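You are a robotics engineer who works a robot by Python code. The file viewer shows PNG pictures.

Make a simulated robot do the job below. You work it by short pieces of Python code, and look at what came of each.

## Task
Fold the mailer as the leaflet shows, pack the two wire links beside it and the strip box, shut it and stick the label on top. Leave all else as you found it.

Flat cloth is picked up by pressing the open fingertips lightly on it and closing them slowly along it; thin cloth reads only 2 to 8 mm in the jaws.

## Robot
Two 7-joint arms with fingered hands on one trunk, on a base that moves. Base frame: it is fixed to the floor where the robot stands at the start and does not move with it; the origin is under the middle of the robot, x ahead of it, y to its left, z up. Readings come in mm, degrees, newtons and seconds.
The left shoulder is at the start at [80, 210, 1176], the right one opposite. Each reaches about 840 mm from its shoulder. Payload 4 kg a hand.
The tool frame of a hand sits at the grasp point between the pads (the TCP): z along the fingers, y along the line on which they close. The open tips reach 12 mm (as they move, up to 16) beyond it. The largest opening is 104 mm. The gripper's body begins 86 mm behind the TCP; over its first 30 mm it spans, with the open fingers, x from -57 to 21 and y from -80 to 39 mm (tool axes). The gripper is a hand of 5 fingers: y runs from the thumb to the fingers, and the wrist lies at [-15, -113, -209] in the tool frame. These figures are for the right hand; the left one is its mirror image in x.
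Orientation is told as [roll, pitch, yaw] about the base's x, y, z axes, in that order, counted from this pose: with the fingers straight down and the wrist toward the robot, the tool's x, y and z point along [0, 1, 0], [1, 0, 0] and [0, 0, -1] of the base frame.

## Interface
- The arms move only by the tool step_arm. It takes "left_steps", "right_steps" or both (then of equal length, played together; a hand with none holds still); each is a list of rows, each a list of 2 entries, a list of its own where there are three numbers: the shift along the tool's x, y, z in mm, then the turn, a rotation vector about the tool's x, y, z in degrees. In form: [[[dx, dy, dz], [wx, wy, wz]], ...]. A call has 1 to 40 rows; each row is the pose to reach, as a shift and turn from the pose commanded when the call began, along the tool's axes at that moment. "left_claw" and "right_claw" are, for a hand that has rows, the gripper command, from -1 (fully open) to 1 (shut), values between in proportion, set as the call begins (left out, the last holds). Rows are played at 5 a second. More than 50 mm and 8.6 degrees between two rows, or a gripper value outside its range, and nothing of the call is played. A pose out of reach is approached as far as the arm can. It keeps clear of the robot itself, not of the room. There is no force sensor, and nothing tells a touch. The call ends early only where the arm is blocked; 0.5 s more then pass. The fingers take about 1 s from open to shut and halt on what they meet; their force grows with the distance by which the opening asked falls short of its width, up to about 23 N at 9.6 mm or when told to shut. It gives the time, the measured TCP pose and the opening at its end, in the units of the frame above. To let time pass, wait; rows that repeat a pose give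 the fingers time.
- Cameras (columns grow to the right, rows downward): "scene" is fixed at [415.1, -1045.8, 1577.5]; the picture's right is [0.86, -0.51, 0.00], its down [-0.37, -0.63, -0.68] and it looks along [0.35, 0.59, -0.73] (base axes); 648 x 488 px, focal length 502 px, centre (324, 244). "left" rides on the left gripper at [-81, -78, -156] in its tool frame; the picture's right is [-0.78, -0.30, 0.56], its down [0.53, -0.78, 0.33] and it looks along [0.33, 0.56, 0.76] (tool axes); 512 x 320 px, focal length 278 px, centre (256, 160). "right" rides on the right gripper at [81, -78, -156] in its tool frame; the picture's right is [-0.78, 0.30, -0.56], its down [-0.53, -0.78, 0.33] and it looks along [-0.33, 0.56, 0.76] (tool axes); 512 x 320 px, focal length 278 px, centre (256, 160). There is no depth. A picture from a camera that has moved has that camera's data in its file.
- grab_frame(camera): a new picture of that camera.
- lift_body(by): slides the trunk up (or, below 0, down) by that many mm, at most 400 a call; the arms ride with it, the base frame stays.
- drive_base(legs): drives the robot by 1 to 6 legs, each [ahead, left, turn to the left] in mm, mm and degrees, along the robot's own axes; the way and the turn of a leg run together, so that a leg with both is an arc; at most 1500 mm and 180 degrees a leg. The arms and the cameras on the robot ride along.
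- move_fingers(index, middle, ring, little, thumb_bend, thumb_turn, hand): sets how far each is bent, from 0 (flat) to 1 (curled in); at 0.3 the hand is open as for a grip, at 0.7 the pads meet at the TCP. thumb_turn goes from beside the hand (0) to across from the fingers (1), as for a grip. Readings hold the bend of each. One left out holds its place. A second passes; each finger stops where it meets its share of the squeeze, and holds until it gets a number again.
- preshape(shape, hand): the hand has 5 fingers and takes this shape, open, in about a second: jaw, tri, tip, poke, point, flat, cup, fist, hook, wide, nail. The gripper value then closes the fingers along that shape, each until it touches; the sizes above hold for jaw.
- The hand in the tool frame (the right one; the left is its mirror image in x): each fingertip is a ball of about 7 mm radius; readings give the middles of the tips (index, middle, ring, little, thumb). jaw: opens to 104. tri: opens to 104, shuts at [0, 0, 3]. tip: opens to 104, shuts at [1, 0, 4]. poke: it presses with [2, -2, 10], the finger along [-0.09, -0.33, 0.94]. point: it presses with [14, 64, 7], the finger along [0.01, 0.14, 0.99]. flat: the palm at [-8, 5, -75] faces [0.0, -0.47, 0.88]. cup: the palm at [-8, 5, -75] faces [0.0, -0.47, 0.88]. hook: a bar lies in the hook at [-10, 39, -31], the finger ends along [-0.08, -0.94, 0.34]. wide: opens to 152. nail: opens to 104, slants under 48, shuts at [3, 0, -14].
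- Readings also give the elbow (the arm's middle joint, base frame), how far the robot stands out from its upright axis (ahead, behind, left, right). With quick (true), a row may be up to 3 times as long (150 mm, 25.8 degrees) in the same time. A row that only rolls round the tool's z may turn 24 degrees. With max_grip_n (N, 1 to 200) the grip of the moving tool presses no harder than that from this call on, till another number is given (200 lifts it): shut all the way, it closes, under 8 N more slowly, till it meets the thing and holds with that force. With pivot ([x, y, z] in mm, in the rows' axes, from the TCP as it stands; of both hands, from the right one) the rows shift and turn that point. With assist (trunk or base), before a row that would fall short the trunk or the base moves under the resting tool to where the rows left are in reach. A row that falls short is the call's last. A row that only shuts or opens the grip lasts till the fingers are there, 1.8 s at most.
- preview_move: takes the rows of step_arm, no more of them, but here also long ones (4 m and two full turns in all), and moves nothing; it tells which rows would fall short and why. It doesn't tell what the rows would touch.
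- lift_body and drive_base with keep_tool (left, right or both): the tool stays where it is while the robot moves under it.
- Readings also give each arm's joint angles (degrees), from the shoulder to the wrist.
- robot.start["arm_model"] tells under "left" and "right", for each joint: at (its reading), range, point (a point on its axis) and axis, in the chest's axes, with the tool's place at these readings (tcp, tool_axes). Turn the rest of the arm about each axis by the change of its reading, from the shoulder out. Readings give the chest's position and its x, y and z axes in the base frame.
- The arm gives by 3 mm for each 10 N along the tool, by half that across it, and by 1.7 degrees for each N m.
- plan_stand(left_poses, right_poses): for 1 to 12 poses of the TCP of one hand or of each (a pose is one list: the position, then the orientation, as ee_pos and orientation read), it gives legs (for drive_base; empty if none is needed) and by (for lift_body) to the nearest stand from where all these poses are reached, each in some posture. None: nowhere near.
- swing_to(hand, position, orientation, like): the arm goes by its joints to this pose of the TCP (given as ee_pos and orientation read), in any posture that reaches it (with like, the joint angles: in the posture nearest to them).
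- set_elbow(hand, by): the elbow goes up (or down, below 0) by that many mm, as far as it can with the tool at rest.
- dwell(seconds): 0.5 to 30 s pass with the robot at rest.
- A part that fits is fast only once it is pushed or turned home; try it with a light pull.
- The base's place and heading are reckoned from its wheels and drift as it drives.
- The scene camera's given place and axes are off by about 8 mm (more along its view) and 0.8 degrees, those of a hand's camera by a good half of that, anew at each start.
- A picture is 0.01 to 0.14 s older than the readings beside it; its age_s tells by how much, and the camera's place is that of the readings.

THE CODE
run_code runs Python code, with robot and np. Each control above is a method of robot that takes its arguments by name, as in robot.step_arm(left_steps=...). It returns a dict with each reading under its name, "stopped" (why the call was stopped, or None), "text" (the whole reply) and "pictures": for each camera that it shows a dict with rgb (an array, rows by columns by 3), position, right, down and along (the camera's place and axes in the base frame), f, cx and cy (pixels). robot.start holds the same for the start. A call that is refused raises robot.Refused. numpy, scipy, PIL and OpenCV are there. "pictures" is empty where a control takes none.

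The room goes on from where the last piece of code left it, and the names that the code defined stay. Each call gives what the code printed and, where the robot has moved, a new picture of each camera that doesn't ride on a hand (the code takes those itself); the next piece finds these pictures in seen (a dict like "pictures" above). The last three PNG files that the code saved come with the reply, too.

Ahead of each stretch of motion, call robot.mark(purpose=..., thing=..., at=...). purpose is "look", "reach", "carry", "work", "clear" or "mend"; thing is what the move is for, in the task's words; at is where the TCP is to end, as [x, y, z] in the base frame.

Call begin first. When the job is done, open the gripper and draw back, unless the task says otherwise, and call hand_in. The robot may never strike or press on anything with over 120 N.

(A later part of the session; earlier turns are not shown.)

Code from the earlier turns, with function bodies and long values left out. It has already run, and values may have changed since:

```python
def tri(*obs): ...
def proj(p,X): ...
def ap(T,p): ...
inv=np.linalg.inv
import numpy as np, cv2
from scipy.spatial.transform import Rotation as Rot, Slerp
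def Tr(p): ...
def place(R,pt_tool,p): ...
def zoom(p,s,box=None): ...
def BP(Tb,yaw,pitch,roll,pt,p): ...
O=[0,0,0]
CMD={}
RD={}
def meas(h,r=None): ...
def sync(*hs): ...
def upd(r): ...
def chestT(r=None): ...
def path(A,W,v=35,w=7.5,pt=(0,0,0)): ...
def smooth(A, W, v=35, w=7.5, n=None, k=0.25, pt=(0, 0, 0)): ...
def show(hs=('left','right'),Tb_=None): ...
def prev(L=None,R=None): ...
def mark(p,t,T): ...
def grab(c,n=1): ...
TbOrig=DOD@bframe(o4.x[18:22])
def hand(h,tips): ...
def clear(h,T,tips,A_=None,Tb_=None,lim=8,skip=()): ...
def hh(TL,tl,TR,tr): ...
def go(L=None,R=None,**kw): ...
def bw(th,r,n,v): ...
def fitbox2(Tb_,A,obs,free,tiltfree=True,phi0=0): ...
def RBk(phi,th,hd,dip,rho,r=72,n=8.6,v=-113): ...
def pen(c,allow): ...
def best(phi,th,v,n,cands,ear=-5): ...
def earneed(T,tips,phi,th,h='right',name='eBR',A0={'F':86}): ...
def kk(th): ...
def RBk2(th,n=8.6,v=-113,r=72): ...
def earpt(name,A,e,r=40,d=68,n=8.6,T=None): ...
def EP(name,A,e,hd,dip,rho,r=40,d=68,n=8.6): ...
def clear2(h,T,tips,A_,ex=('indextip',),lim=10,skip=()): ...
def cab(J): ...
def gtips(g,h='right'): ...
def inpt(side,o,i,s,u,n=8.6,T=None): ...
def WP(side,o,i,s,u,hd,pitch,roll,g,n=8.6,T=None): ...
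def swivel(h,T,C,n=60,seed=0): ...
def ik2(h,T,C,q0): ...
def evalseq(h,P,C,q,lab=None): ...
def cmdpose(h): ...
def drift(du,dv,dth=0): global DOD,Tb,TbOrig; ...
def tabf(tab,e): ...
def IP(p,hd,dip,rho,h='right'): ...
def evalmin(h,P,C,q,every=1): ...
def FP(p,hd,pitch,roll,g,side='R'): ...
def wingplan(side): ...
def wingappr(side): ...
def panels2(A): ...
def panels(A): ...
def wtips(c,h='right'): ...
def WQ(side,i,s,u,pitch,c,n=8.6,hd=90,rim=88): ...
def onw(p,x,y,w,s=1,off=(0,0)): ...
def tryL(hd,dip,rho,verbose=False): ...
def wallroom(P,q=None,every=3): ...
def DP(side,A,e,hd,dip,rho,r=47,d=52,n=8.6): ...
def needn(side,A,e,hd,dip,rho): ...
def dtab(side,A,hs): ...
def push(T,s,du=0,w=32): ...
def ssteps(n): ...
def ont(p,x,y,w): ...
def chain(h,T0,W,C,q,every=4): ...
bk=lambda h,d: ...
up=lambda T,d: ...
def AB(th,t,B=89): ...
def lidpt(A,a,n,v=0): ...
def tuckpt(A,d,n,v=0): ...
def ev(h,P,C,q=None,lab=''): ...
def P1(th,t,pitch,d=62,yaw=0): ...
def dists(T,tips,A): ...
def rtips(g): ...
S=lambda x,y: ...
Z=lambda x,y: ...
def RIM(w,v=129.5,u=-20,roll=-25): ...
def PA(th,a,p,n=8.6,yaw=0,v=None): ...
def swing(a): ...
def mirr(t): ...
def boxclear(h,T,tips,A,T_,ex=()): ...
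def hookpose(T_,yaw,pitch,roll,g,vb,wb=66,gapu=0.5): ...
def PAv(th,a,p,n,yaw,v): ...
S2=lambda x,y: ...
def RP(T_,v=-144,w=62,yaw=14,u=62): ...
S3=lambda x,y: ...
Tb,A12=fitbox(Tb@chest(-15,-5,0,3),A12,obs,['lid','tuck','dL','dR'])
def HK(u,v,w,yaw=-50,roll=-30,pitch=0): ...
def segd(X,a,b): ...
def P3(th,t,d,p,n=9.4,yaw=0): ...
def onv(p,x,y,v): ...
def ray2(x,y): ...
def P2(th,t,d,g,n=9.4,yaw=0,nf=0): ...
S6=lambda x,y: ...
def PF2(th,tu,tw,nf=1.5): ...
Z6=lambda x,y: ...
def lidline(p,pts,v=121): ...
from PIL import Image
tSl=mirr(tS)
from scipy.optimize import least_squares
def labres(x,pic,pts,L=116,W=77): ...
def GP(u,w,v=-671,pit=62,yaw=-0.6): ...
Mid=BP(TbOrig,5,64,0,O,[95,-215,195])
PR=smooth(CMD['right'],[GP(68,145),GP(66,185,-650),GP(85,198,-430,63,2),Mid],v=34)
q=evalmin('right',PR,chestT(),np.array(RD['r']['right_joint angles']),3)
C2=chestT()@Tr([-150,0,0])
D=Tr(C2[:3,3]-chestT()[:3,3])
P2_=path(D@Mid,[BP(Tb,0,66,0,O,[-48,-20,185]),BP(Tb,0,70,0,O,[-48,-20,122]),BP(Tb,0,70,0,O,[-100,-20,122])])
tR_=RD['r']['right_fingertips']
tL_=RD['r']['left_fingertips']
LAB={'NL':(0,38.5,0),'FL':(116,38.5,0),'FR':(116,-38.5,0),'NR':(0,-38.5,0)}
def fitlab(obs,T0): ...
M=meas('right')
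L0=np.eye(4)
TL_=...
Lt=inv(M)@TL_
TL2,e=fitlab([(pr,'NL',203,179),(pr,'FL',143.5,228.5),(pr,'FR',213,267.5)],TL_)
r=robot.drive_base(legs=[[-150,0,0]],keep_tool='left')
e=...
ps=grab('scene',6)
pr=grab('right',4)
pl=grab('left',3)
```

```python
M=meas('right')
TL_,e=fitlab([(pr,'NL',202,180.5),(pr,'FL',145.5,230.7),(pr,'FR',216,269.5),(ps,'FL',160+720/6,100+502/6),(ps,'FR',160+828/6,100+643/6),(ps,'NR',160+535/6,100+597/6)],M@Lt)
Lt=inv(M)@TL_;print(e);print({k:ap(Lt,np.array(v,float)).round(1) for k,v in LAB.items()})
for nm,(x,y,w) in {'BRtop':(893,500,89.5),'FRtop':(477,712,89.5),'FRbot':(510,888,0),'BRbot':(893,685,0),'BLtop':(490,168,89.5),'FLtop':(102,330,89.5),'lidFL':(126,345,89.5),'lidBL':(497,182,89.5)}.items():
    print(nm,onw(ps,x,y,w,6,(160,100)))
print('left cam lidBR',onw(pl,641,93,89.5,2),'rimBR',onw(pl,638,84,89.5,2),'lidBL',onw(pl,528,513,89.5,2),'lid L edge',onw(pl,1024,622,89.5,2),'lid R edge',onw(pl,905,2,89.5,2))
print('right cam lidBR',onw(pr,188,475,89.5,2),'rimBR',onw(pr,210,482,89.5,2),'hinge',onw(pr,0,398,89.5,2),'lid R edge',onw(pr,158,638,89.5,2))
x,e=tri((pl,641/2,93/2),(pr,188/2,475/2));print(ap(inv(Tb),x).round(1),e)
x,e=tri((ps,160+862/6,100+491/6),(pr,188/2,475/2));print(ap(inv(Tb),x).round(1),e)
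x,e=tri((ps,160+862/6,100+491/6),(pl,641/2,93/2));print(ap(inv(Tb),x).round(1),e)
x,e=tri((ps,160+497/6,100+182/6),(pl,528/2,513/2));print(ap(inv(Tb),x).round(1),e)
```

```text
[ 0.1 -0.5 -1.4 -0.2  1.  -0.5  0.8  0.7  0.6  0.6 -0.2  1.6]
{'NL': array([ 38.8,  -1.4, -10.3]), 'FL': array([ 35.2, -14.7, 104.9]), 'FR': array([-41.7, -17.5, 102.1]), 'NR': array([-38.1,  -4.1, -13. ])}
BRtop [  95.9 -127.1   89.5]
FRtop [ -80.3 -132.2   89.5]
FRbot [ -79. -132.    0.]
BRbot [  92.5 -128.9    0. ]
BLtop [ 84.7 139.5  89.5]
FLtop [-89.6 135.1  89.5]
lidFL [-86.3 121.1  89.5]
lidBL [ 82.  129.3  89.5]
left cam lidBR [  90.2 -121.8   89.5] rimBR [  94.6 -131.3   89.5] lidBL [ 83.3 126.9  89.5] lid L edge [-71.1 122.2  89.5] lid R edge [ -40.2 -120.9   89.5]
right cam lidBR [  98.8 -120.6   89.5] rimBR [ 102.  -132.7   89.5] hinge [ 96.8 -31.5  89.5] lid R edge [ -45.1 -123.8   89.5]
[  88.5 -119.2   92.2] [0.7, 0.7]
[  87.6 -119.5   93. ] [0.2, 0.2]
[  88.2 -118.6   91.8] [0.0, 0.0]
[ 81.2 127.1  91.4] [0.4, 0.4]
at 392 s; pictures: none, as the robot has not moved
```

```python
Tb_old=Tb.copy()
Tb=Tb@place(Rot.from_euler('z',1.8,degrees=True).as_matrix(),O,[1.5,2.8,0])
def LP(h,s=22,uf=58,v=-20,yaw=0):
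    R=Rot.from_euler('ZY',[yaw,s],degrees=True).as_matrix()
    return Tb@place(R,[116,0,0],[uf,v,90.3+h])@inv(Lt)
pk=np.array([-2,-2,3.])
def PK(u,v,w,yaw=-55,pit=14): return BP(Tb,yaw,pit,0,pk,[u,v,w])
Hv=LP(14)
print(ap(inv(Tb),Hv[:3,3]),ap(inv(Tb),LP(0)[:3,3]))
PR=smooth(CMD['right'],[LP(42,28,56,-55),Hv],v=26)
for T in PR: print({k:ap(inv(Tb)@T@Lt,np.array(v,float)).round(0).tolist() for k,v in LAB.items() if k[0]=='F'})
PL=smooth(CMD['left'],[PK(54,10,140),PK(52,-20,128)],n=len(PR))
prev(PL,PR+[LP(0)])
q=evalmin('right',PR+[LP(0)],chestT(),np.array(RD['r']['right_joint angles']),2)
q=evalmin('left',PL+[PK(52,-20,97)],chestT(),np.array(RD['r']['left_joint angles']),3)
tR_=RD['r']['right_fingertips']
print(hh(PK(52,-20,97),tSl,LP(0),tR_),hh(PL[-1],tSl,Hv,tR_))
print(clear('right',LP(0),tR_,AB(180,90),None,15))
```

```text
[-37.57 -19.88 147.3 ] [-37.57 -19.88 133.3 ]
{'FL': [19.0, -120.0, 137.0], 'FR': [10.0, -196.0, 135.0]}
{'FL': [28.0, -94.0, 136.0], 'FR': [21.0, -171.0, 135.0]}
{'FL': [37.0, -69.0, 135.0], 'FR': [33.0, -146.0, 134.0]}
{'FL': [46.0, -44.0, 132.0], 'FR': [43.0, -121.0, 132.0]}
{'FL': [53.0, -19.0, 128.0], 'FR': [52.0, -96.0, 127.0]}
{'FL': [57.0, 2.0, 118.0], 'FR': [57.0, -75.0, 118.0]}
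{'FL': [58.0, 18.0, 104.0], 'FR': [58.0, -58.0, 104.0]}
left every row is in reach
left fingertips at the last pose, as now bent (base frame): [[792.0, -243.0, 919.0], [806.0, -232.0, 919.0], [818.0, -220.0, 923.0], [827.0, -207.0, 937.0], [735.0, -172.0, 897.0]]
right every row is in reach
right fingertips at the last pose, as now bent (base frame): [[678.0, -210.0, 914.0], [680.0, -228.0, 914.0], [615.0, -254.0, 926.0], [613.0, -267.0, 928.0], [674.0, -219.0, 904.0]]
   0 e 0 [  7.  -3. -14. 106.  16.  -2. -16.] elb [ 136. -395.  868.] wr [ 422. -380.  959.] room 154
   2 e 0 [ 38.   1. -53. 101.  61.   5. -62.] elb [ 153. -403.  867.] wr [ 437. -346.  947.] room 146
   4 e 0 [ 33.   6. -59.  94.  58.  15. -56.] elb [ 177. -424.  868.] wr [ 449. -311.  927.] room 125
   6 e 0 [ 31.  10. -67.  83.  48.  32. -44.] elb [ 196. -437.  870.] wr [ 450. -276.  874.] room 112
   7 e 0 [ 31.  10. -68.  80.  46.  34. -41.] elb [ 197. -438.  871.] wr [ 450. -276.  860.] room 111
   0 e 0 [  1.  48.   5.  69.  32. -82. -45.] elb [403.  10. 949.] wr [ 662.   22. 1102.] room 218
   3 e 0 [ -5.  48.   4.  68.  30. -76. -39.] elb [404.  -9. 952.] wr [ 665.  -28. 1099.] room 248
   6 e 0 [-10.  49.   2.  64.  27. -70. -36.] elb [403. -27. 954.] wr [ 668.  -77. 1087.] room 266
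   7 e 0 [-10.  46.   3.  62.  28. -66. -38.] elb [393. -25. 945.] wr [ 668.  -77. 1056.] room 264
(47, 'thumb', 'indextip') (50, 'thumb', 'indextip')
{'F': ('thumb', 9.7), 'lid': ('thumb', 10.3), 'tuck': ('thumb', 10.3)}
at 392 s; pictures: scene
```

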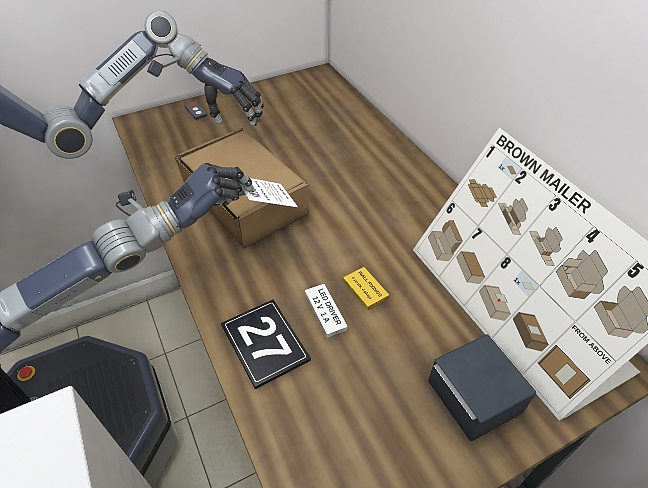

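```python
mark('carry','label',Hv)
r=robot.preshape(shape='poke',hand='left');upd(r);print(r['left_fingertips'],r['left_bend'])
PL=smooth(CMD['left'],[PK(56,45,148),PK(53,-16,138)],n=len(PR))
def labclear(TL,tl,TR):
    P,rad,nm=hand('left',tl);Q=ap(inv(TR@Lt)@TL,P)
    d=np.linalg.norm(Q-np.clip(Q,[0,-38.5,0],[116,38.5,0]),axis=1)-rad;i=d.argmin();return round(d[i],1),nm[i]
print([labclear(a,r['left_fingertips'],b) for a,b in zip(PL,PR)])
assert min(labclear(a,r['left_fingertips'],b)[0] for a,b in zip(PL,PR))>10
r=go(PL,PR);print(r['stopped']);show()
ps=grab('scene',6);pr=grab('right',4);pl=grab('left',4)
Image.fromarray(zoom(pr,2)).save('r.png');Image.fromarray(zoom(ps,6,(160,100,340,260))).save('s.png');Image.fromarray(zoom(pl,2)).save('l.png')
```

```text
[[-1.7, 4.1, 4.5], [10.7, -2.4, -42.0], [25.1, -7.3, -48.9], [37.8, -8.6, -55.9], [-11.3, 0.7, -35.7]] [0.69, 0.9, 0.91, 0.92, 1.0, 0.94]
[(np.float64(186.9), np.str_('index')), (np.float64(145.8), np.str_('index')), (np.float64(105.1), np.str_('index')), (np.float64(65.6), np.str_('index')), (np.float64(27.6), np.str_('indextip')), (np.float64(13.9), np.str_('indextip')), (np.float64(23.6), np.str_('indextip'))]
None
left tcp(box) [ 56.1 -14.  140.1] err [ 0.8  1.8 -1.3] [0.2 0.2 0.1] gap 0.1 poke bend [0.71, 0.93, 0.95, 0.96, 1.0, 1.0]
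   tips tool [[-2.3, 1.2, 2.9], [8.7, -3.5, -46.8], [25.2, -6.5, -55.6], [36.9, -9.6, -62.0], [-6.0, -3.0, -40.7]]
   tips box [[55.3, -16.9, 137.6], [54.9, 2.8, 184.7], [65.5, 16.4, 192.6], [72.5, 26.9, 198.1], [44.0, -7.2, 178.9]]
   q [-9.0, 49.4, 2.2, 64.8, 27.4, -72.0, -35.0] elbow [404.2, -27.2, 953.4]
right tcp(box) [-38.9 -19.6 146.2] err [-1.3  0.3 -1.1] [-0.   0.6  0. ] gap 0.0 tri bend [0.71, 0.71, 1.0, 1.0, 0.68, 1.0]
   tips tool [[8.1, 2.7, 2.9], [-10.6, 1.4, 3.0], [-25.2, -5.0, -66.6], [-37.2, -4.6, -71.6], [-0.4, -8.4, 1.8]]
   tips box [[-35.7, -11.3, 147.8], [-35.2, -30.0, 147.0], [-103.1, -47.3, 160.4], [-107.3, -59.5, 162.5], [-39.5, -20.2, 137.6]]
   q [84.9, -18.4, -93.3, 83.9, -27.6, 26.3, 8.2] elbow [143.2, -305.6, 882.6]
clock 396.5 chest [105.2, -182.8, 1166.8]
at 396 s; pictures: scene, r.png, s.png, l.png
```

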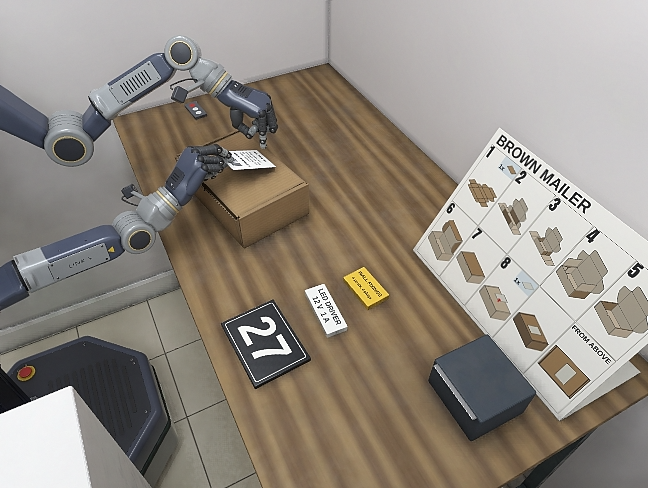

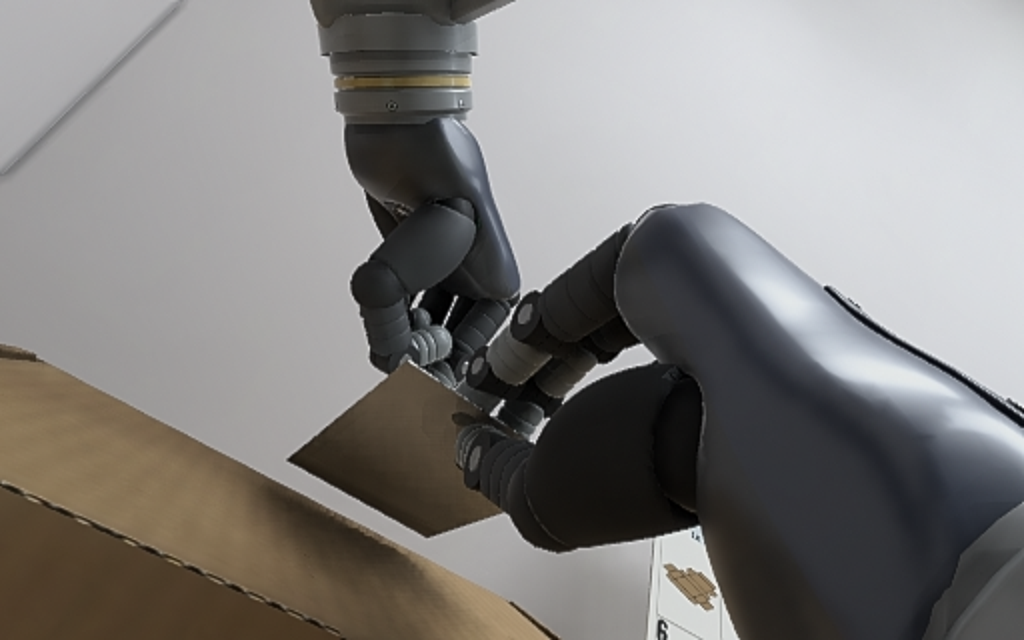

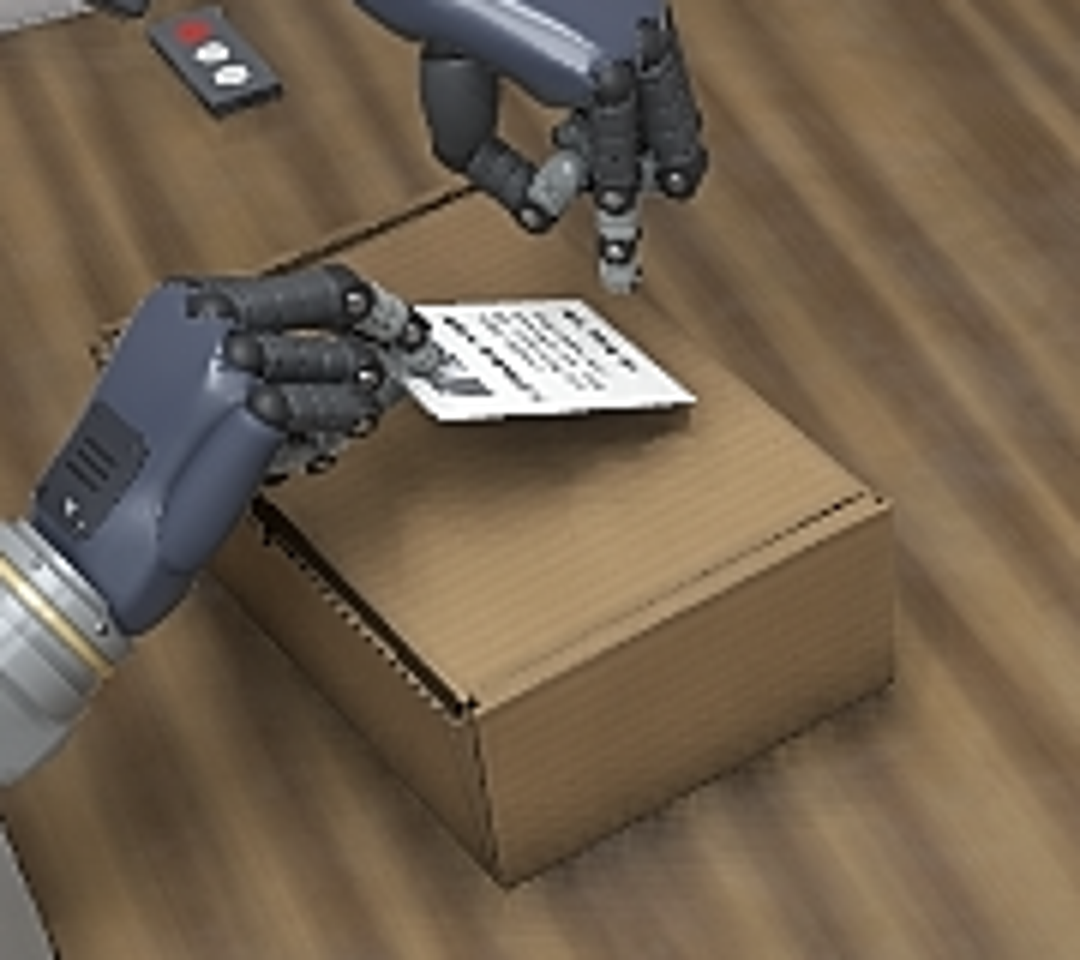

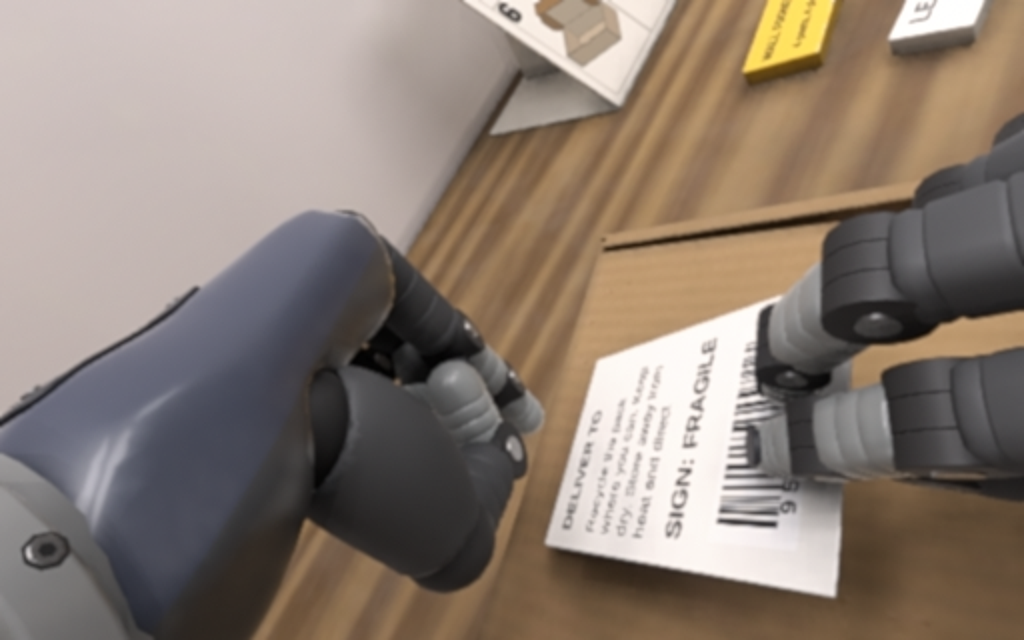

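```python
M=meas('right')
obs=[(pr,'NL',204.5,180.2),(pr,'FL',143.5,230),(pr,'FR',213.5,269),(ps,'FL',160+580/6,100+299/6),(ps,'FR',160+697/6,100+402/6),(ps,'NR',160+441/6,100+421/6),
     (pl,'FL',272.5,272),(pl,'FR',298.7,180),(pl,'NL',418,299)]
TL_,e=fitlab(obs,M@Lt);print(e)
Lt=inv(M)@TL_;print({k:ap(Lt,np.array(v,float)).round(1) for k,v in LAB.items()})
print({k:ap(inv(Tb)@TL_,np.array(v,float)).round(1) for k,v in LAB.items()})
print(ap(inv(Tb),tri((pl,272.5,272),(pr,143.5,230))[0]),ap(inv(Tb),tri((pl,298.7,180),(pr,213.5,269))[0]))
print('lid BR',onw(pl,604,251,91,2),'lid R edge',onw(pl,840,226,90,2),'rim',onw(pl,603,234,90,2),onw(pl,915,180,89.5,2), 'hinge',onw(pl,530,520,91,2))
tips=np.array(RD['r']['left_fingertips']);ML=meas('left')
print(np.round(np.array(proj(pl,ap(ML,tips[0]))).ravel()[:2]*2),np.round((np.array(proj(ps,ap(ML,tips[0]))).ravel()[:2]-[160,100])*6))
```

```text
[-0.3 -1.3 -1.5  0.4  0.1  0.8  0.9  0.7  1.3  0.5  0.7  0.3 -1.2 -0.2 -0.4 -0.9  0.9 -0.2]
{'NL': array([35.5,  2.3, -7.6]), 'FL': array([ 34.5, -13.4, 107.4]), 'FR': array([-42.4, -17.1, 106.2]), 'NR': array([-41.4,  -1.4,  -8.7])}
{'NL': array([-47.1,  15.7, 149.6]), 'FL': array([ 59. ,  18.3, 102.8]), 'FR': array([ 60.2, -58.7, 101.4]), 'NR': array([-45.8, -61.3, 148.3])}
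[ 57.1   17.85 103.7 ] [ 59.09 -57.74 102.1 ]
lid BR [  83.3 -125.5   91. ] lid R edge [ -23.4 -121.    90. ] rim [  88.3 -138.    90. ] [ -45.9 -137.7   89.5] hinge [77.8 10.2 91. ]
[523. 417.] [622. 276.]
at 396 s; pictures: none, as the robot has not moved
```

```python
pk=np.array(RD['r']['left_fingertips'][0])
ER=inv(meas('right'))@CMD['right'];EL=inv(meas('left'))@CMD['left']
R_=[LP(7,23.5)@ER,LP(3,23)@ER,LP(0.8,23)@ER,LP(0,23)@ER,LP(0,23)@ER,LP(0,23)@ER]
L_=[PK(52,-19,126)@EL,PK(51.5,-20,114)@EL,PK(51.5,-20,106)@EL,PK(51.5,-20,102)@EL,PK(51.5,-20,99.5)@EL,PK(51.5,-20,98)@EL]
prev(L_,R_)
mark('work','label',R_[-1])
r=go(L_,R_);print(r['stopped']);show()
ps=grab('scene',6);pr=grab('right',4);pl=grab('left',4)
Image.fromarray(zoom(pr,2)).save('r.png');Image.fromarray(zoom(ps,6,(160,100,340,260))).save('s.png');Image.fromarray(zoom(pl,2)).save('l.png')
```

```text
left every row is in reach
left fingertips at the last pose, as now bent (base frame): [[763.0, -208.0, 879.0], [759.0, -187.0, 926.0], [768.0, -173.0, 933.0], [774.0, -162.0, 940.0], [750.0, -199.0, 921.0]]
right every row is in reach
right fingertips at the last pose, as now bent (base frame): [[674.0, -208.0, 915.0], [677.0, -226.0, 915.0], [612.0, -251.0, 927.0], [609.0, -264.0, 928.0], [672.0, -217.0, 905.0]]
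None
left tcp(box) [ 51.6 -18.8 102.4] err [0.1 0.2 0.6] [-0.   0.   0.3] gap 0.1 poke bend [0.71, 0.93, 0.95, 0.96, 1.0, 1.0]
   tips tool [[-2.3, 1.2, 2.9], [8.7, -3.5, -46.8], [25.2, -6.5, -55.6], [36.9, -9.6, -62.0], [-6.0, -3.0, -40.7]]
   tips box [[50.8, -21.6, 99.9], [50.2, -1.5, 146.9], [60.7, 12.1, 154.7], [67.7, 22.6, 160.1], [39.3, -11.6, 141.1]]
   q [-9.5, 45.4, 2.3, 63.5, 28.4, -66.7, -37.6] elbow [388.6, -23.6, 942.6]
right tcp(box) [-41.9 -17.8 134.1] err [-2.1 -0.5  0. ] [ 0.   0.2 -0.2] gap 0.0 tri bend [0.71, 0.71, 1.0, 1.0, 0.68, 1.0]
   tips tool [[8.1, 2.7, 2.9], [-10.6, 1.4, 3.0], [-25.2, -5.0, -66.6], [-37.2, -4.6, -71.6], [-0.4, -8.4, 1.8]]
   tips box [[-38.6, -9.5, 135.6], [-38.4, -28.2, 135.1], [-106.9, -44.0, 147.5], [-111.4, -56.0, 149.6], [-42.3, -18.5, 125.5]]
   q [84.3, -19.8, -91.0, 80.7, -27.4, 30.9, 5.2] elbow [144.2, -295.6, 883.9]
clock 397.9 chest [105.1, -182.8, 1166.9]
at 398 s; pictures: scene, r.png, s.png, l.png
```

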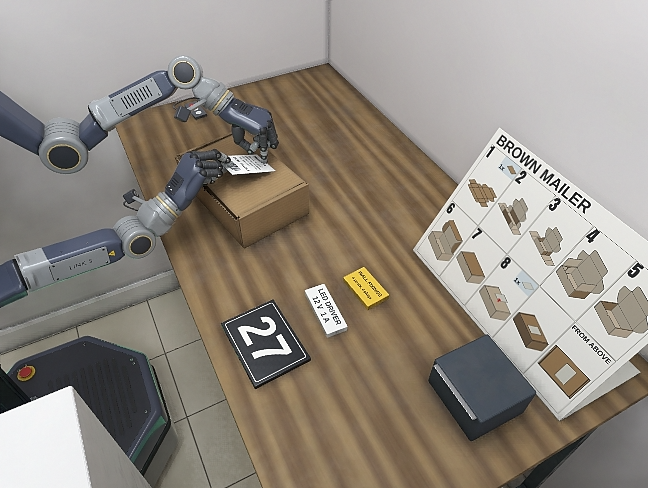

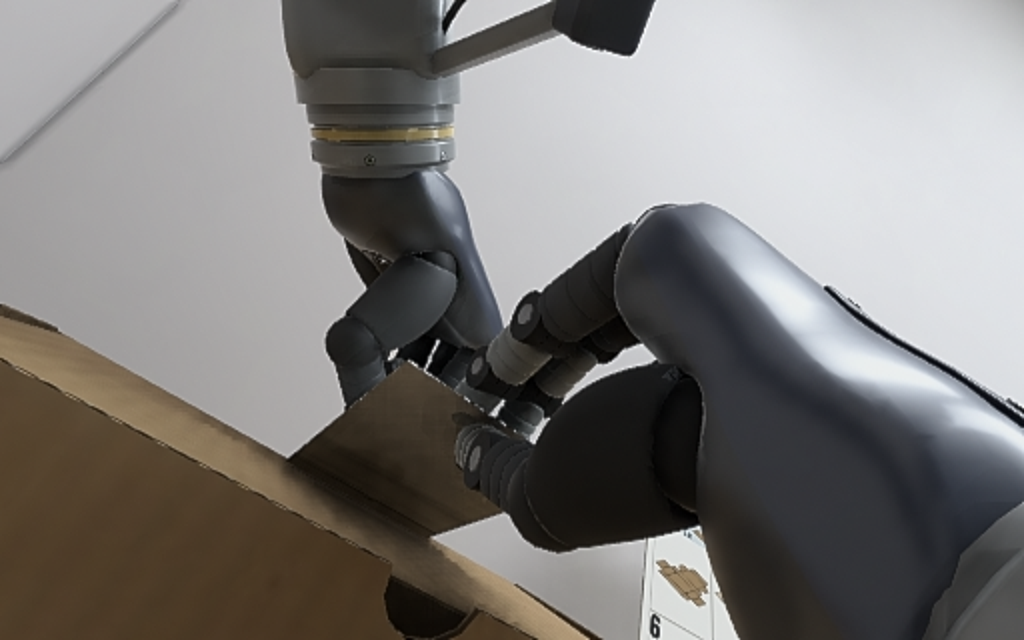

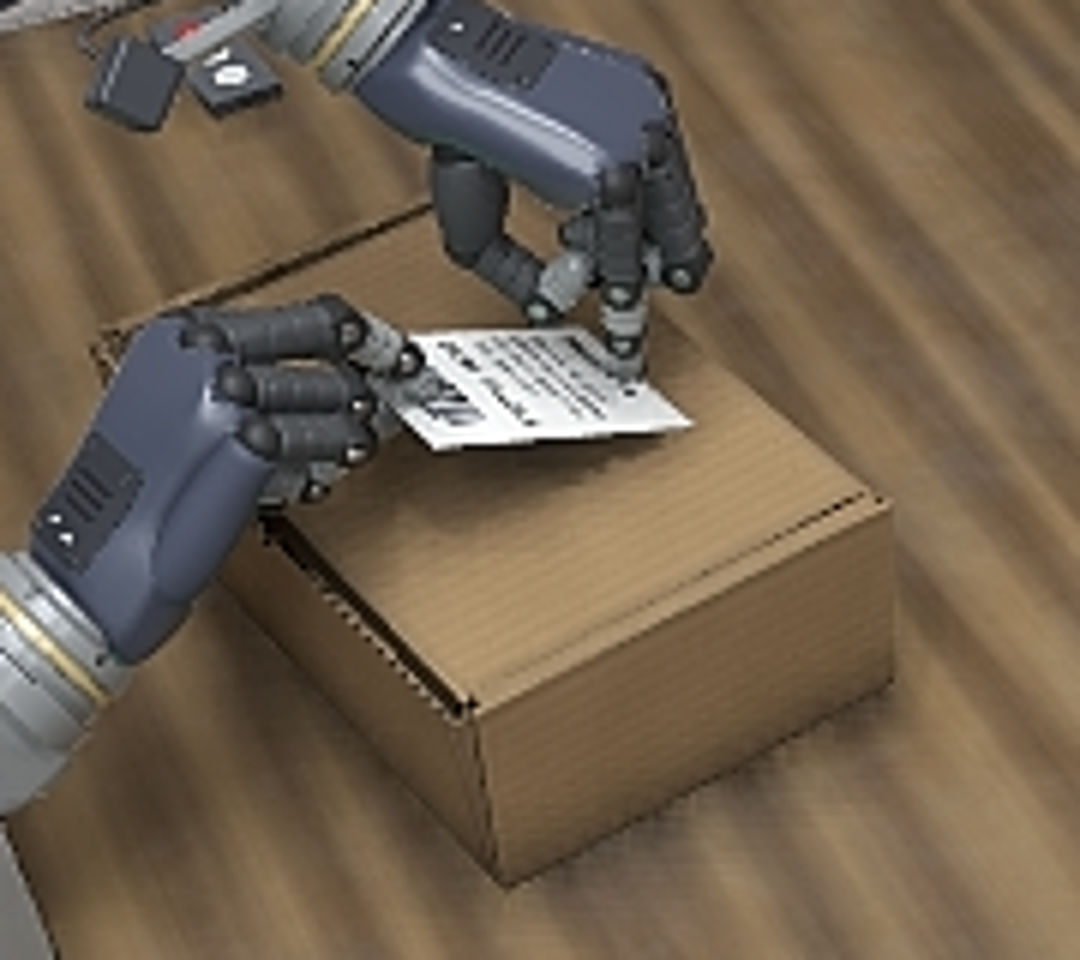

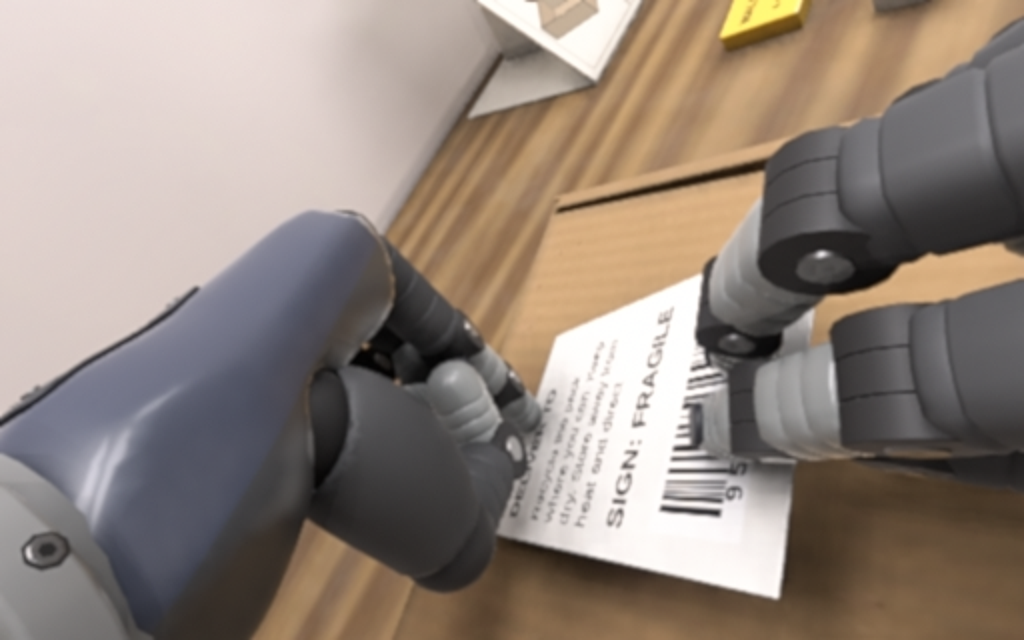

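```python
R0=CMD['right']
def sh(T,d): return Tr(Tb[:3,:3]@np.array(d,float))@T
R_=[R0,R0,sh(R0,[-4,0,0]),sh(R0,[-11,0,0]),sh(R0,[-20,0,0]),sh(R0,[-32,0,0]),sh(R0,[-46,0,2]),sh(R0,[-58,0,6])]
L_=[PK(51.5,-20,w)@EL for w in(98,97.5,97,96.5,96,95.5,95.2,95)]
prev(L_,R_)
mark('clear','label',R_[-1])
r=go(L_,R_,rc=0.78);print(r['stopped']);show()
ps=grab('scene',6);pr=grab('right',4);pl=grab('left',4)
Image.fromarray(zoom(pr,2)).save('r.png');Image.fromarray(zoom(ps,6,(160,100,340,260))).save('s.png');Image.fromarray(zoom(pl,2)).save('l.png')
```

```text
left every row is in reach
left fingertips at the last pose, as now bent (base frame): [[763.0, -208.0, 876.0], [759.0, -187.0, 923.0], [768.0, -173.0, 930.0], [774.0, -162.0, 937.0], [750.0, -199.0, 918.0]]
right every row is in reach
right fingertips at the last pose, as now bent (base frame): [[617.0, -216.0, 921.0], [620.0, -234.0, 921.0], [554.0, -259.0, 933.0], [552.0, -271.0, 935.0], [615.0, -225.0, 911.0]]
None
left tcp(box) [ 51.9 -19.3  99.7] err [ 0.4 -0.3  0.9] [-0.1  0.1  0.2] gap 0.1 poke bend [0.71, 0.93, 0.95, 0.96, 1.0, 1.0]
   tips tool [[-1.9, 0.5, 2.6], [8.7, -3.5, -46.8], [25.2, -6.5, -55.6], [36.9, -9.6, -62.0], [-6.0, -3.0, -40.7]]
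   tips box [[51.0, -21.3, 97.3], [50.5, -2.0, 144.2], [61.1, 11.6, 151.9], [68.0, 22.1, 157.3], [39.6, -12.1, 138.4]]
   q [-9.5, 45.3, 2.3, 63.2, 28.5, -66.4, -37.7] elbow [388.9, -26.5, 944.3]
right tcp(box) [-97.5 -18.5 138.6] err [ 0.3 -1.2 -1.5] [0.  0.1 0. ] gap 10.7 tri bend [0.65, 0.66, 0.96, 0.97, 0.66, 1.0]
   tips tool [[9.9, 12.9, 4.3], [-8.9, 11.9, 4.2], [-24.5, -6.8, -55.3], [-36.1, -9.1, -63.3], [0.1, -13.8, 3.4]]
   tips box [[-90.3, -7.9, 149.5], [-90.2, -26.7, 149.4], [-152.0, -44.1, 147.2], [-160.0, -55.9, 147.5], [-97.7, -19.0, 124.4]]
   q [54.2, -22.0, -62.7, 90.9, -26.8, 31.5, 4.9] elbow [91.0, -303.4, 893.4]
clock 400.6 chest [104.3, -183.6, 1166.9]
at 401 s; pictures: scene, r.png, s.png, l.png
```

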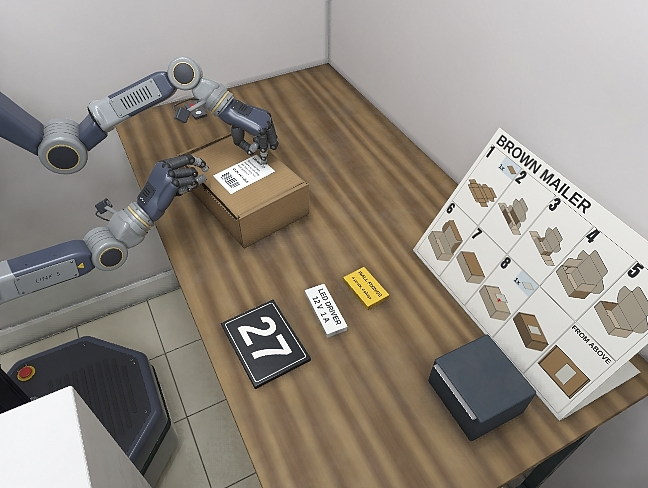

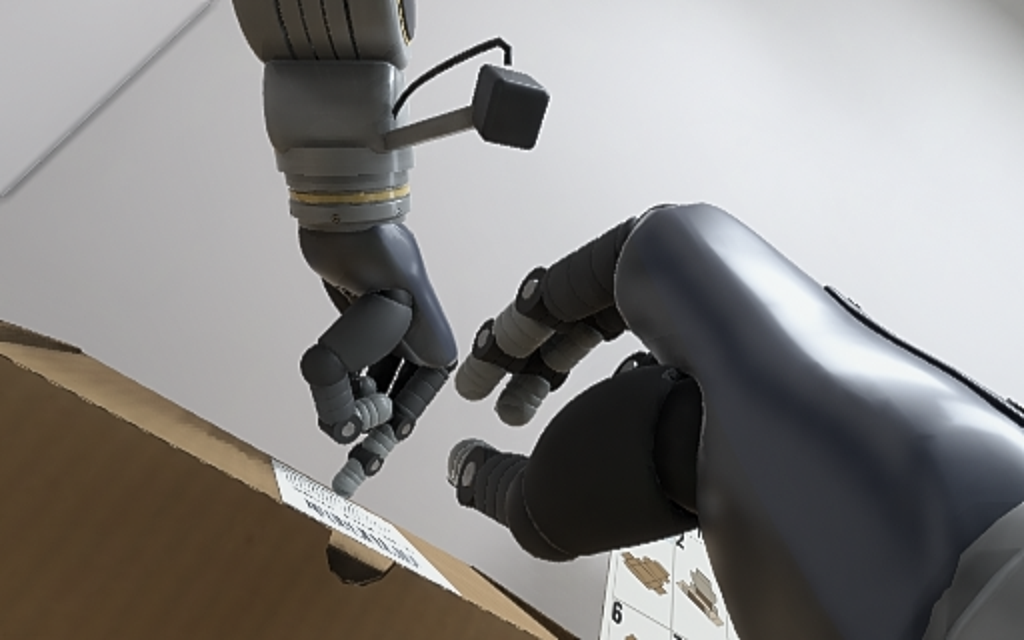

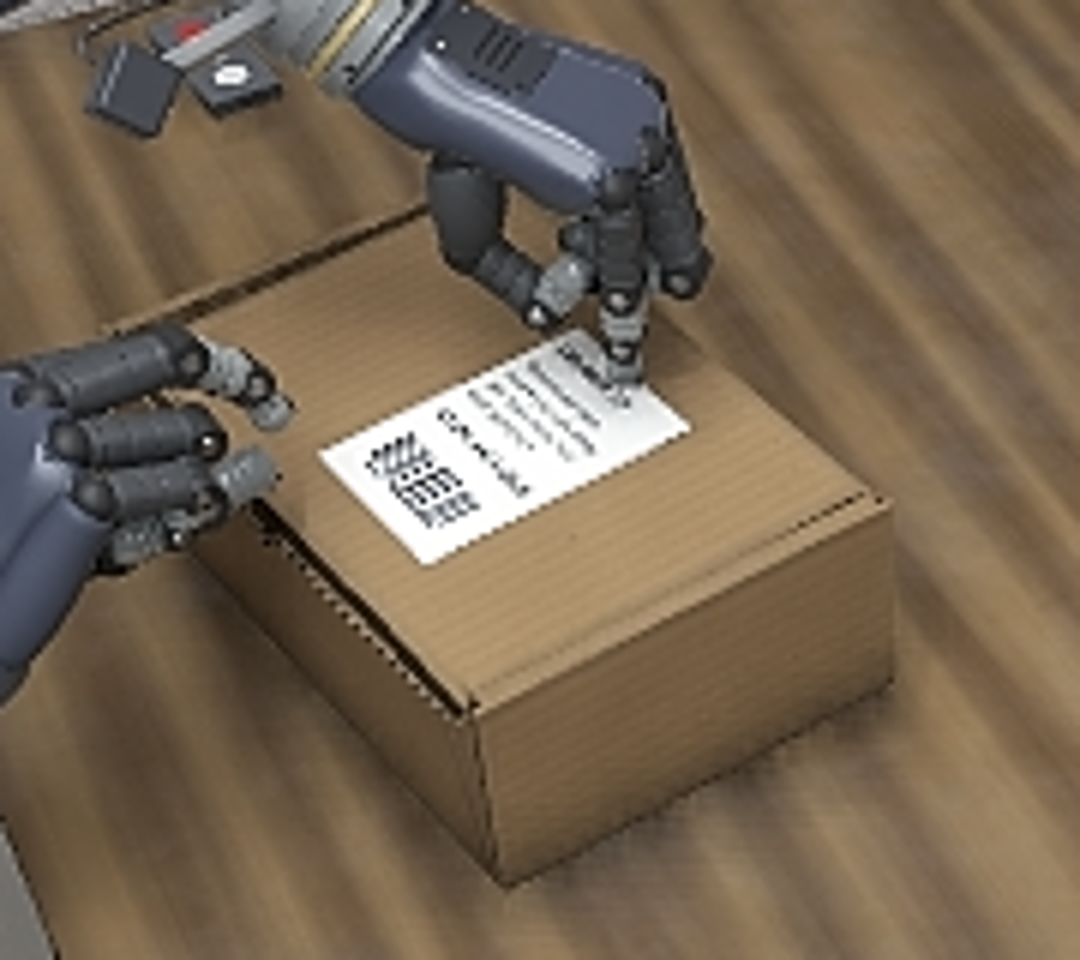

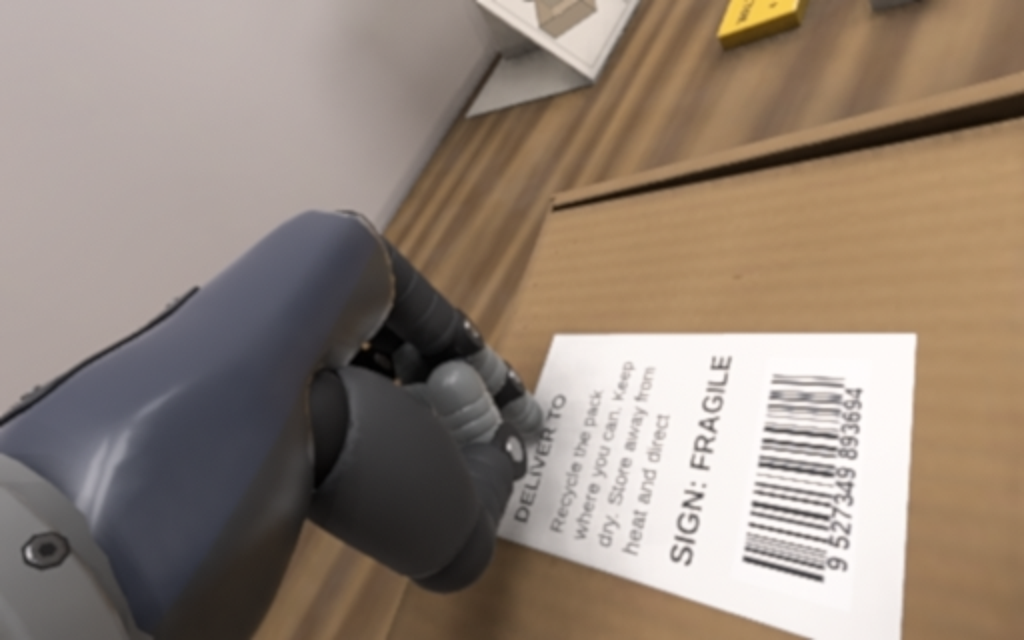

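```python
Image.fromarray(zoom(pr,7,(110,205,270,320))).save('r.png')
obs=[(ps,'FL',160+578/6,100+327/6),(ps,'FR',160+692/6,100+429/6),(ps,'NR',160+425/6,100+565/6),(ps,'NL',160+318/6,100+453/6),
     (pl,'FR',277,167),(pl,'NR',458.5,166.5),(pr,'FL',136,229)]
TL_,e=fitlab(obs,Tb@Tr([-58,-20,90]));print(e)
print({k:ap(inv(Tb)@TL_,np.array(v,float)).round(1) for k,v in LAB.items()})
print(ap(inv(Tb),tri((pl,277,167),(ps,160+692/6,100+429/6))[0]),ap(inv(Tb),tri((pl,458.5,166.5),(ps,160+425/6,100+565/6))[0]))
for k,(x,y) in {'FL':(578,327),'FR':(692,429),'NR':(425,565),'NL':(318,453)}.items(): print(k,onw(ps,x,y,90,6,(160,100)))
pl_p0=pl;ps_p0=ps;pr_p0=pr
```

```text
[ 1.4 -0.2  1.3 -0.   0.8 -0.2  0.5 -0.3 -0.3  0.2  0.8 -0.2 -0.7 -0.4]
{'NL': array([-57.6,  20.1,  89. ]), 'FL': array([58.4, 18.6, 92.4]), 'FR': array([ 57.5, -58.3,  91.5]), 'NR': array([-58.5, -56.9,  88.1])}
[ 54.97 -57.57  92.9 ] [-59.15 -56.47  88.2 ]
FL [56.9 22.7 90. ]
FR [ 56.1 -55.   90. ]
NR [-61.  -58.4  90. ]
NL [-59.4  18.9  90. ]
at 401 s; pictures: r.png
```

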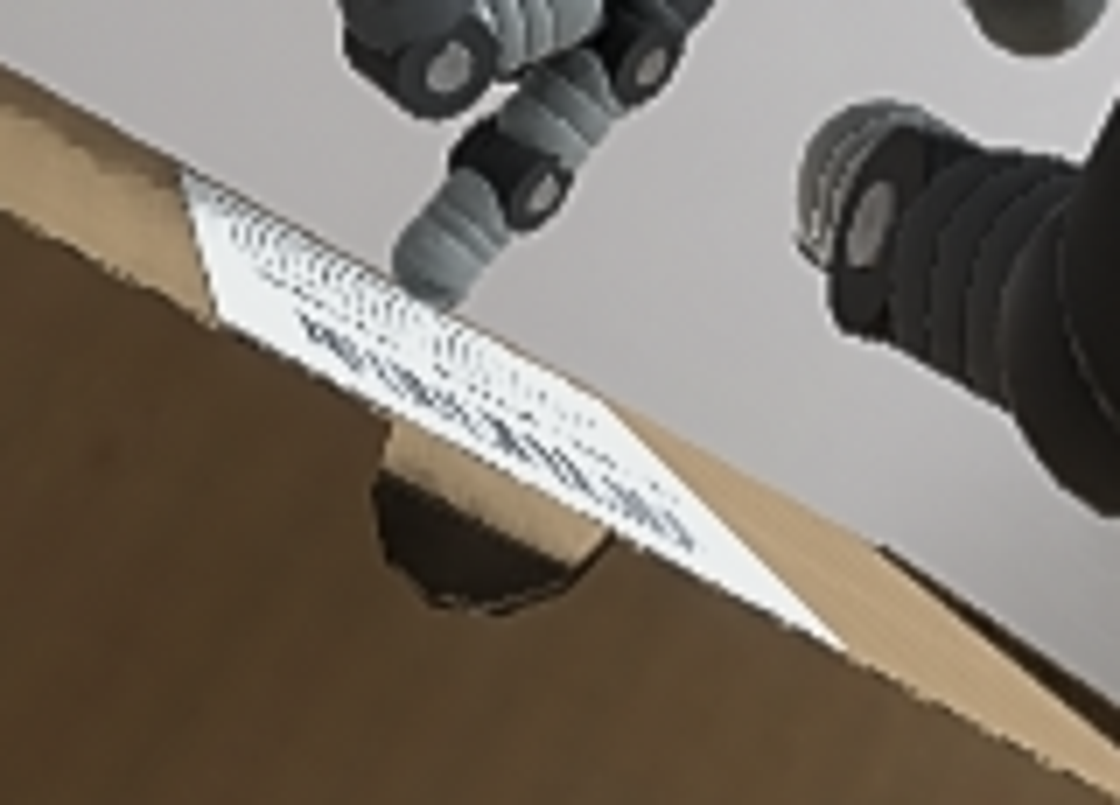

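```python
Pn=panels(AB(181.5,90))
for k in('lid','tuck','dL','dR','F','iR'):
    v=Pn[k]
    try:
        print(k,np.round(v[1]).tolist(),'->',np.round(ap(v[0],np.c_[np.array(v[1],float)[:,:2],np.zeros(len(v[1]))])).tolist())
    except Exception as ex: print(k,v[1:],ex)
```

```text
lid [[175.0, -122.0, 0.0], [175.0, 122.0, 0.0], [344.0, 122.0, 0.0], [344.0, -122.0, 0.0]] -> [[89.0, -122.0, 91.0], [89.0, 122.0, 91.0], [-79.0, 122.0, 87.0], [-79.0, -122.0, 87.0]]
tuck [[344.0, -118.0, 0.0], [344.0, 118.0, 0.0], [410.0, 117.0, 0.0], [421.0, 111.0, 0.0], [426.0, 100.0, 0.0], [426.0, -100.0, 0.0], [421.0, -111.0, 0.0], [410.0, -117.0, 0.0]] -> [[-79.0, -118.0, 87.0], [-79.0, 118.0, 87.0], [-78.0, 117.0, 21.0], [-77.0, 111.0, 10.0], [-77.0, 100.0, 5.0], [-77.0, -100.0, 5.0], [-77.0, -111.0, 10.0], [-78.0, -117.0, 21.0]]
dL [[177.0, 122.0, 0.0], [180.0, 139.0, 0.0], [192.0, 158.0, 0.0], [214.0, 179.0, 0.0], [248.0, 201.0, 0.0], [310.0, 201.0, 0.0], [338.0, 124.0, 0.0], [338.0, 122.0, 0.0]] -> [[87.0, 122.0, 91.0], [85.0, 121.0, 74.0], [73.0, 119.0, 55.0], [52.0, 117.0, 33.0], [19.0, 115.0, 11.0], [-43.0, 115.0, 9.0], [-73.0, 122.0, 85.0], [-73.0, 122.0, 87.0]]
dR [[177.0, -122.0, 0.0], [180.0, -139.0, 0.0], [192.0, -158.0, 0.0], [214.0, -179.0, 0.0], [248.0, -201.0, 0.0], [310.0, -201.0, 0.0], [338.0, -124.0, 0.0], [338.0, -122.0, 0.0]] -> [[87.0, -122.0, 91.0], [85.0, -121.0, 74.0], [73.0, -121.0, 55.0], [52.0, -120.0, 33.0], [19.0, -119.0, 10.0], [-43.0, -119.0, 9.0], [-73.0, -122.0, 85.0], [-73.0, -122.0, 87.0]]
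F [[-86.0, -130.0, 0.0], [-86.0, 130.0, 0.0], [-174.0, 130.0, 0.0], [-174.0, -130.0, 0.0]] -> [[-88.0, -130.0, 3.0], [-88.0, 130.0, 3.0], [-92.0, 130.0, 90.0], [-92.0, -130.0, 90.0]]
iR [[-84.0, -228.0, 0.0], [84.0, -228.0, 0.0], [81.0, -313.0, 0.0], [-81.0, -313.0, 0.0]] -> [[-84.0, -126.0, 89.0], [84.0, -126.0, 89.0], [81.0, -128.0, 5.0], [-81.0, -128.0, 5.0]]
at 401 s; pictures: none, as the robot has not moved
```

```python
Rend=BP(TbOrig,0,60,0,O,[-125,-270,200])
R_=smooth(CMD['right'],[sh(CMD['right'],[-14,-30,26]),Rend],n=8)
def surf(u): return 89.3+u*0.03
def dab(u,v,d=5,hold=2):
    w=surf(u)+7
    return [PK(u,v,w+6)@EL,PK(u,v,w)@EL]+[PK(u,v,w-d)@EL]*hold+[PK(u,v,w+5)@EL]
L_=[PK(51.5,-20,93.3)@EL]+[PK(51.5,-20,92.5)@EL]*(len(R_)-1)
prev(L_,R_)
tl_=RD['r']['left_fingertips'];tR_=RD['r']['right_fingertips']
print([hh(a,tl_,b,tR_) for a,b in zip(L_,R_)]);print([clear('right',T,tR_,AB(181,90),None,12) for T in R_])
q=evalmin('right',R_,chestT(),np.array(RD['r']['right_joint angles']),2)
mark('work','label',L_[-1])
r=go(L_,R_);print(r['stopped']);show()
ps=grab('scene',4);pl=grab('left',4)
Image.fromarray(zoom(ps,6,(160,100,340,260))).save('s.png');Image.fromarray(zoom(pl,2)).save('l.png')
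```

```text
left every row is in reach
left fingertips at the last pose, as now bent (base frame): [[762.0, -207.0, 873.0], [760.0, -187.0, 921.0], [768.0, -173.0, 928.0], [774.0, -162.0, 934.0], [750.0, -199.0, 915.0]]
right every row is in reach
right fingertips at the last pose, as now bent (base frame): [[592.0, -420.0, 989.0], [591.0, -438.0, 988.0], [528.0, -450.0, 1002.0], [521.0, -460.0, 1004.0], [577.0, -428.0, 966.0]]
[(54, 'cam', 'index'), (69, 'cam', 'index'), (90, 'cam', 'index'), (113, 'cam', 'index'), (138, 'cam', 'index'), (164, 'cam', 'index'), (190, 'cam', 'index'), (216, 'cam', 'index')]
[{}, {}, {}, {}, {}, {}, {}, {}]
   0 e 0 [ 48. -21. -56.  96. -29.  28.  10.] elb [  83. -315.  891.] wr [ 383. -299.  881.] room 209
   2 e 0 [ 37. -21. -42. 106. -35.  20.  21.] elb [  69. -329.  892.] wr [ 369. -337.  911.] room 201
   4 e 0 [ 21. -19. -24. 114. -42.  10.  35.] elb [  61. -356.  889.] wr [ 357. -374.  941.] room 185
   6 e 0 [-16. -18.  13. 120. -36.  -4.  39.] elb [  58. -417.  888.] wr [ 347. -410.  971.] room 132
   7 e 0 [-31. -20.  29. 122. -26.  -9.  35.] elb [  59. -443.  891.] wr [ 344. -428.  986.] room 106
None
left tcp(box) [ 52.2 -19.5 100.1] err [ 0.7 -0.6  3.8] [-0.2 -0.2  0.4] gap 0.1 poke bend [0.72, 0.93, 0.95, 0.96, 1.0, 1.0]
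   tips tool [[-3.2, -0.8, 1.8], [8.7, -3.5, -46.8], [25.2, -6.5, -55.6], [36.9, -9.6, -62.0], [-6.0, -3.0, -40.7]]
   tips box [[49.4, -21.1, 98.2], [50.6, -2.1, 144.5], [61.1, 11.6, 152.3], [68.0, 22.1, 157.7], [39.7, -12.3, 138.7]]
   q [-9.5, 45.4, 2.4, 62.9, 28.6, -65.9, -37.9] elbow [388.9, -26.5, 944.3]
right tcp(box) [-157.3 -215.8  201.4] err [ 0.7 -1.   1.4] [0.3 0.4 0.1] gap 10.6 tri bend [0.65, 0.66, 0.95, 0.96, 0.66, 1.0]
   tips tool [[9.9, 12.9, 4.3], [-8.5, 11.6, 4.3], [-24.7, -6.7, -55.3], [-35.8, -7.9, -61.7], [0.1, -13.8, 3.4]]
   tips box [[-145.4, -208.1, 210.4], [-149.6, -226.1, 209.2], [-212.3, -230.3, 223.5], [-220.4, -240.0, 225.7], [-161.3, -214.9, 187.8]]
   q [-33.3, -20.6, 30.7, 123.1, -29.8, -10.6, 39.3] elbow [58.3, -451.5, 892.9]
clock 403.6 chest [104.6, -182.9, 1166.3]
at 404 s; pictures: scene, s.png, l.png
```

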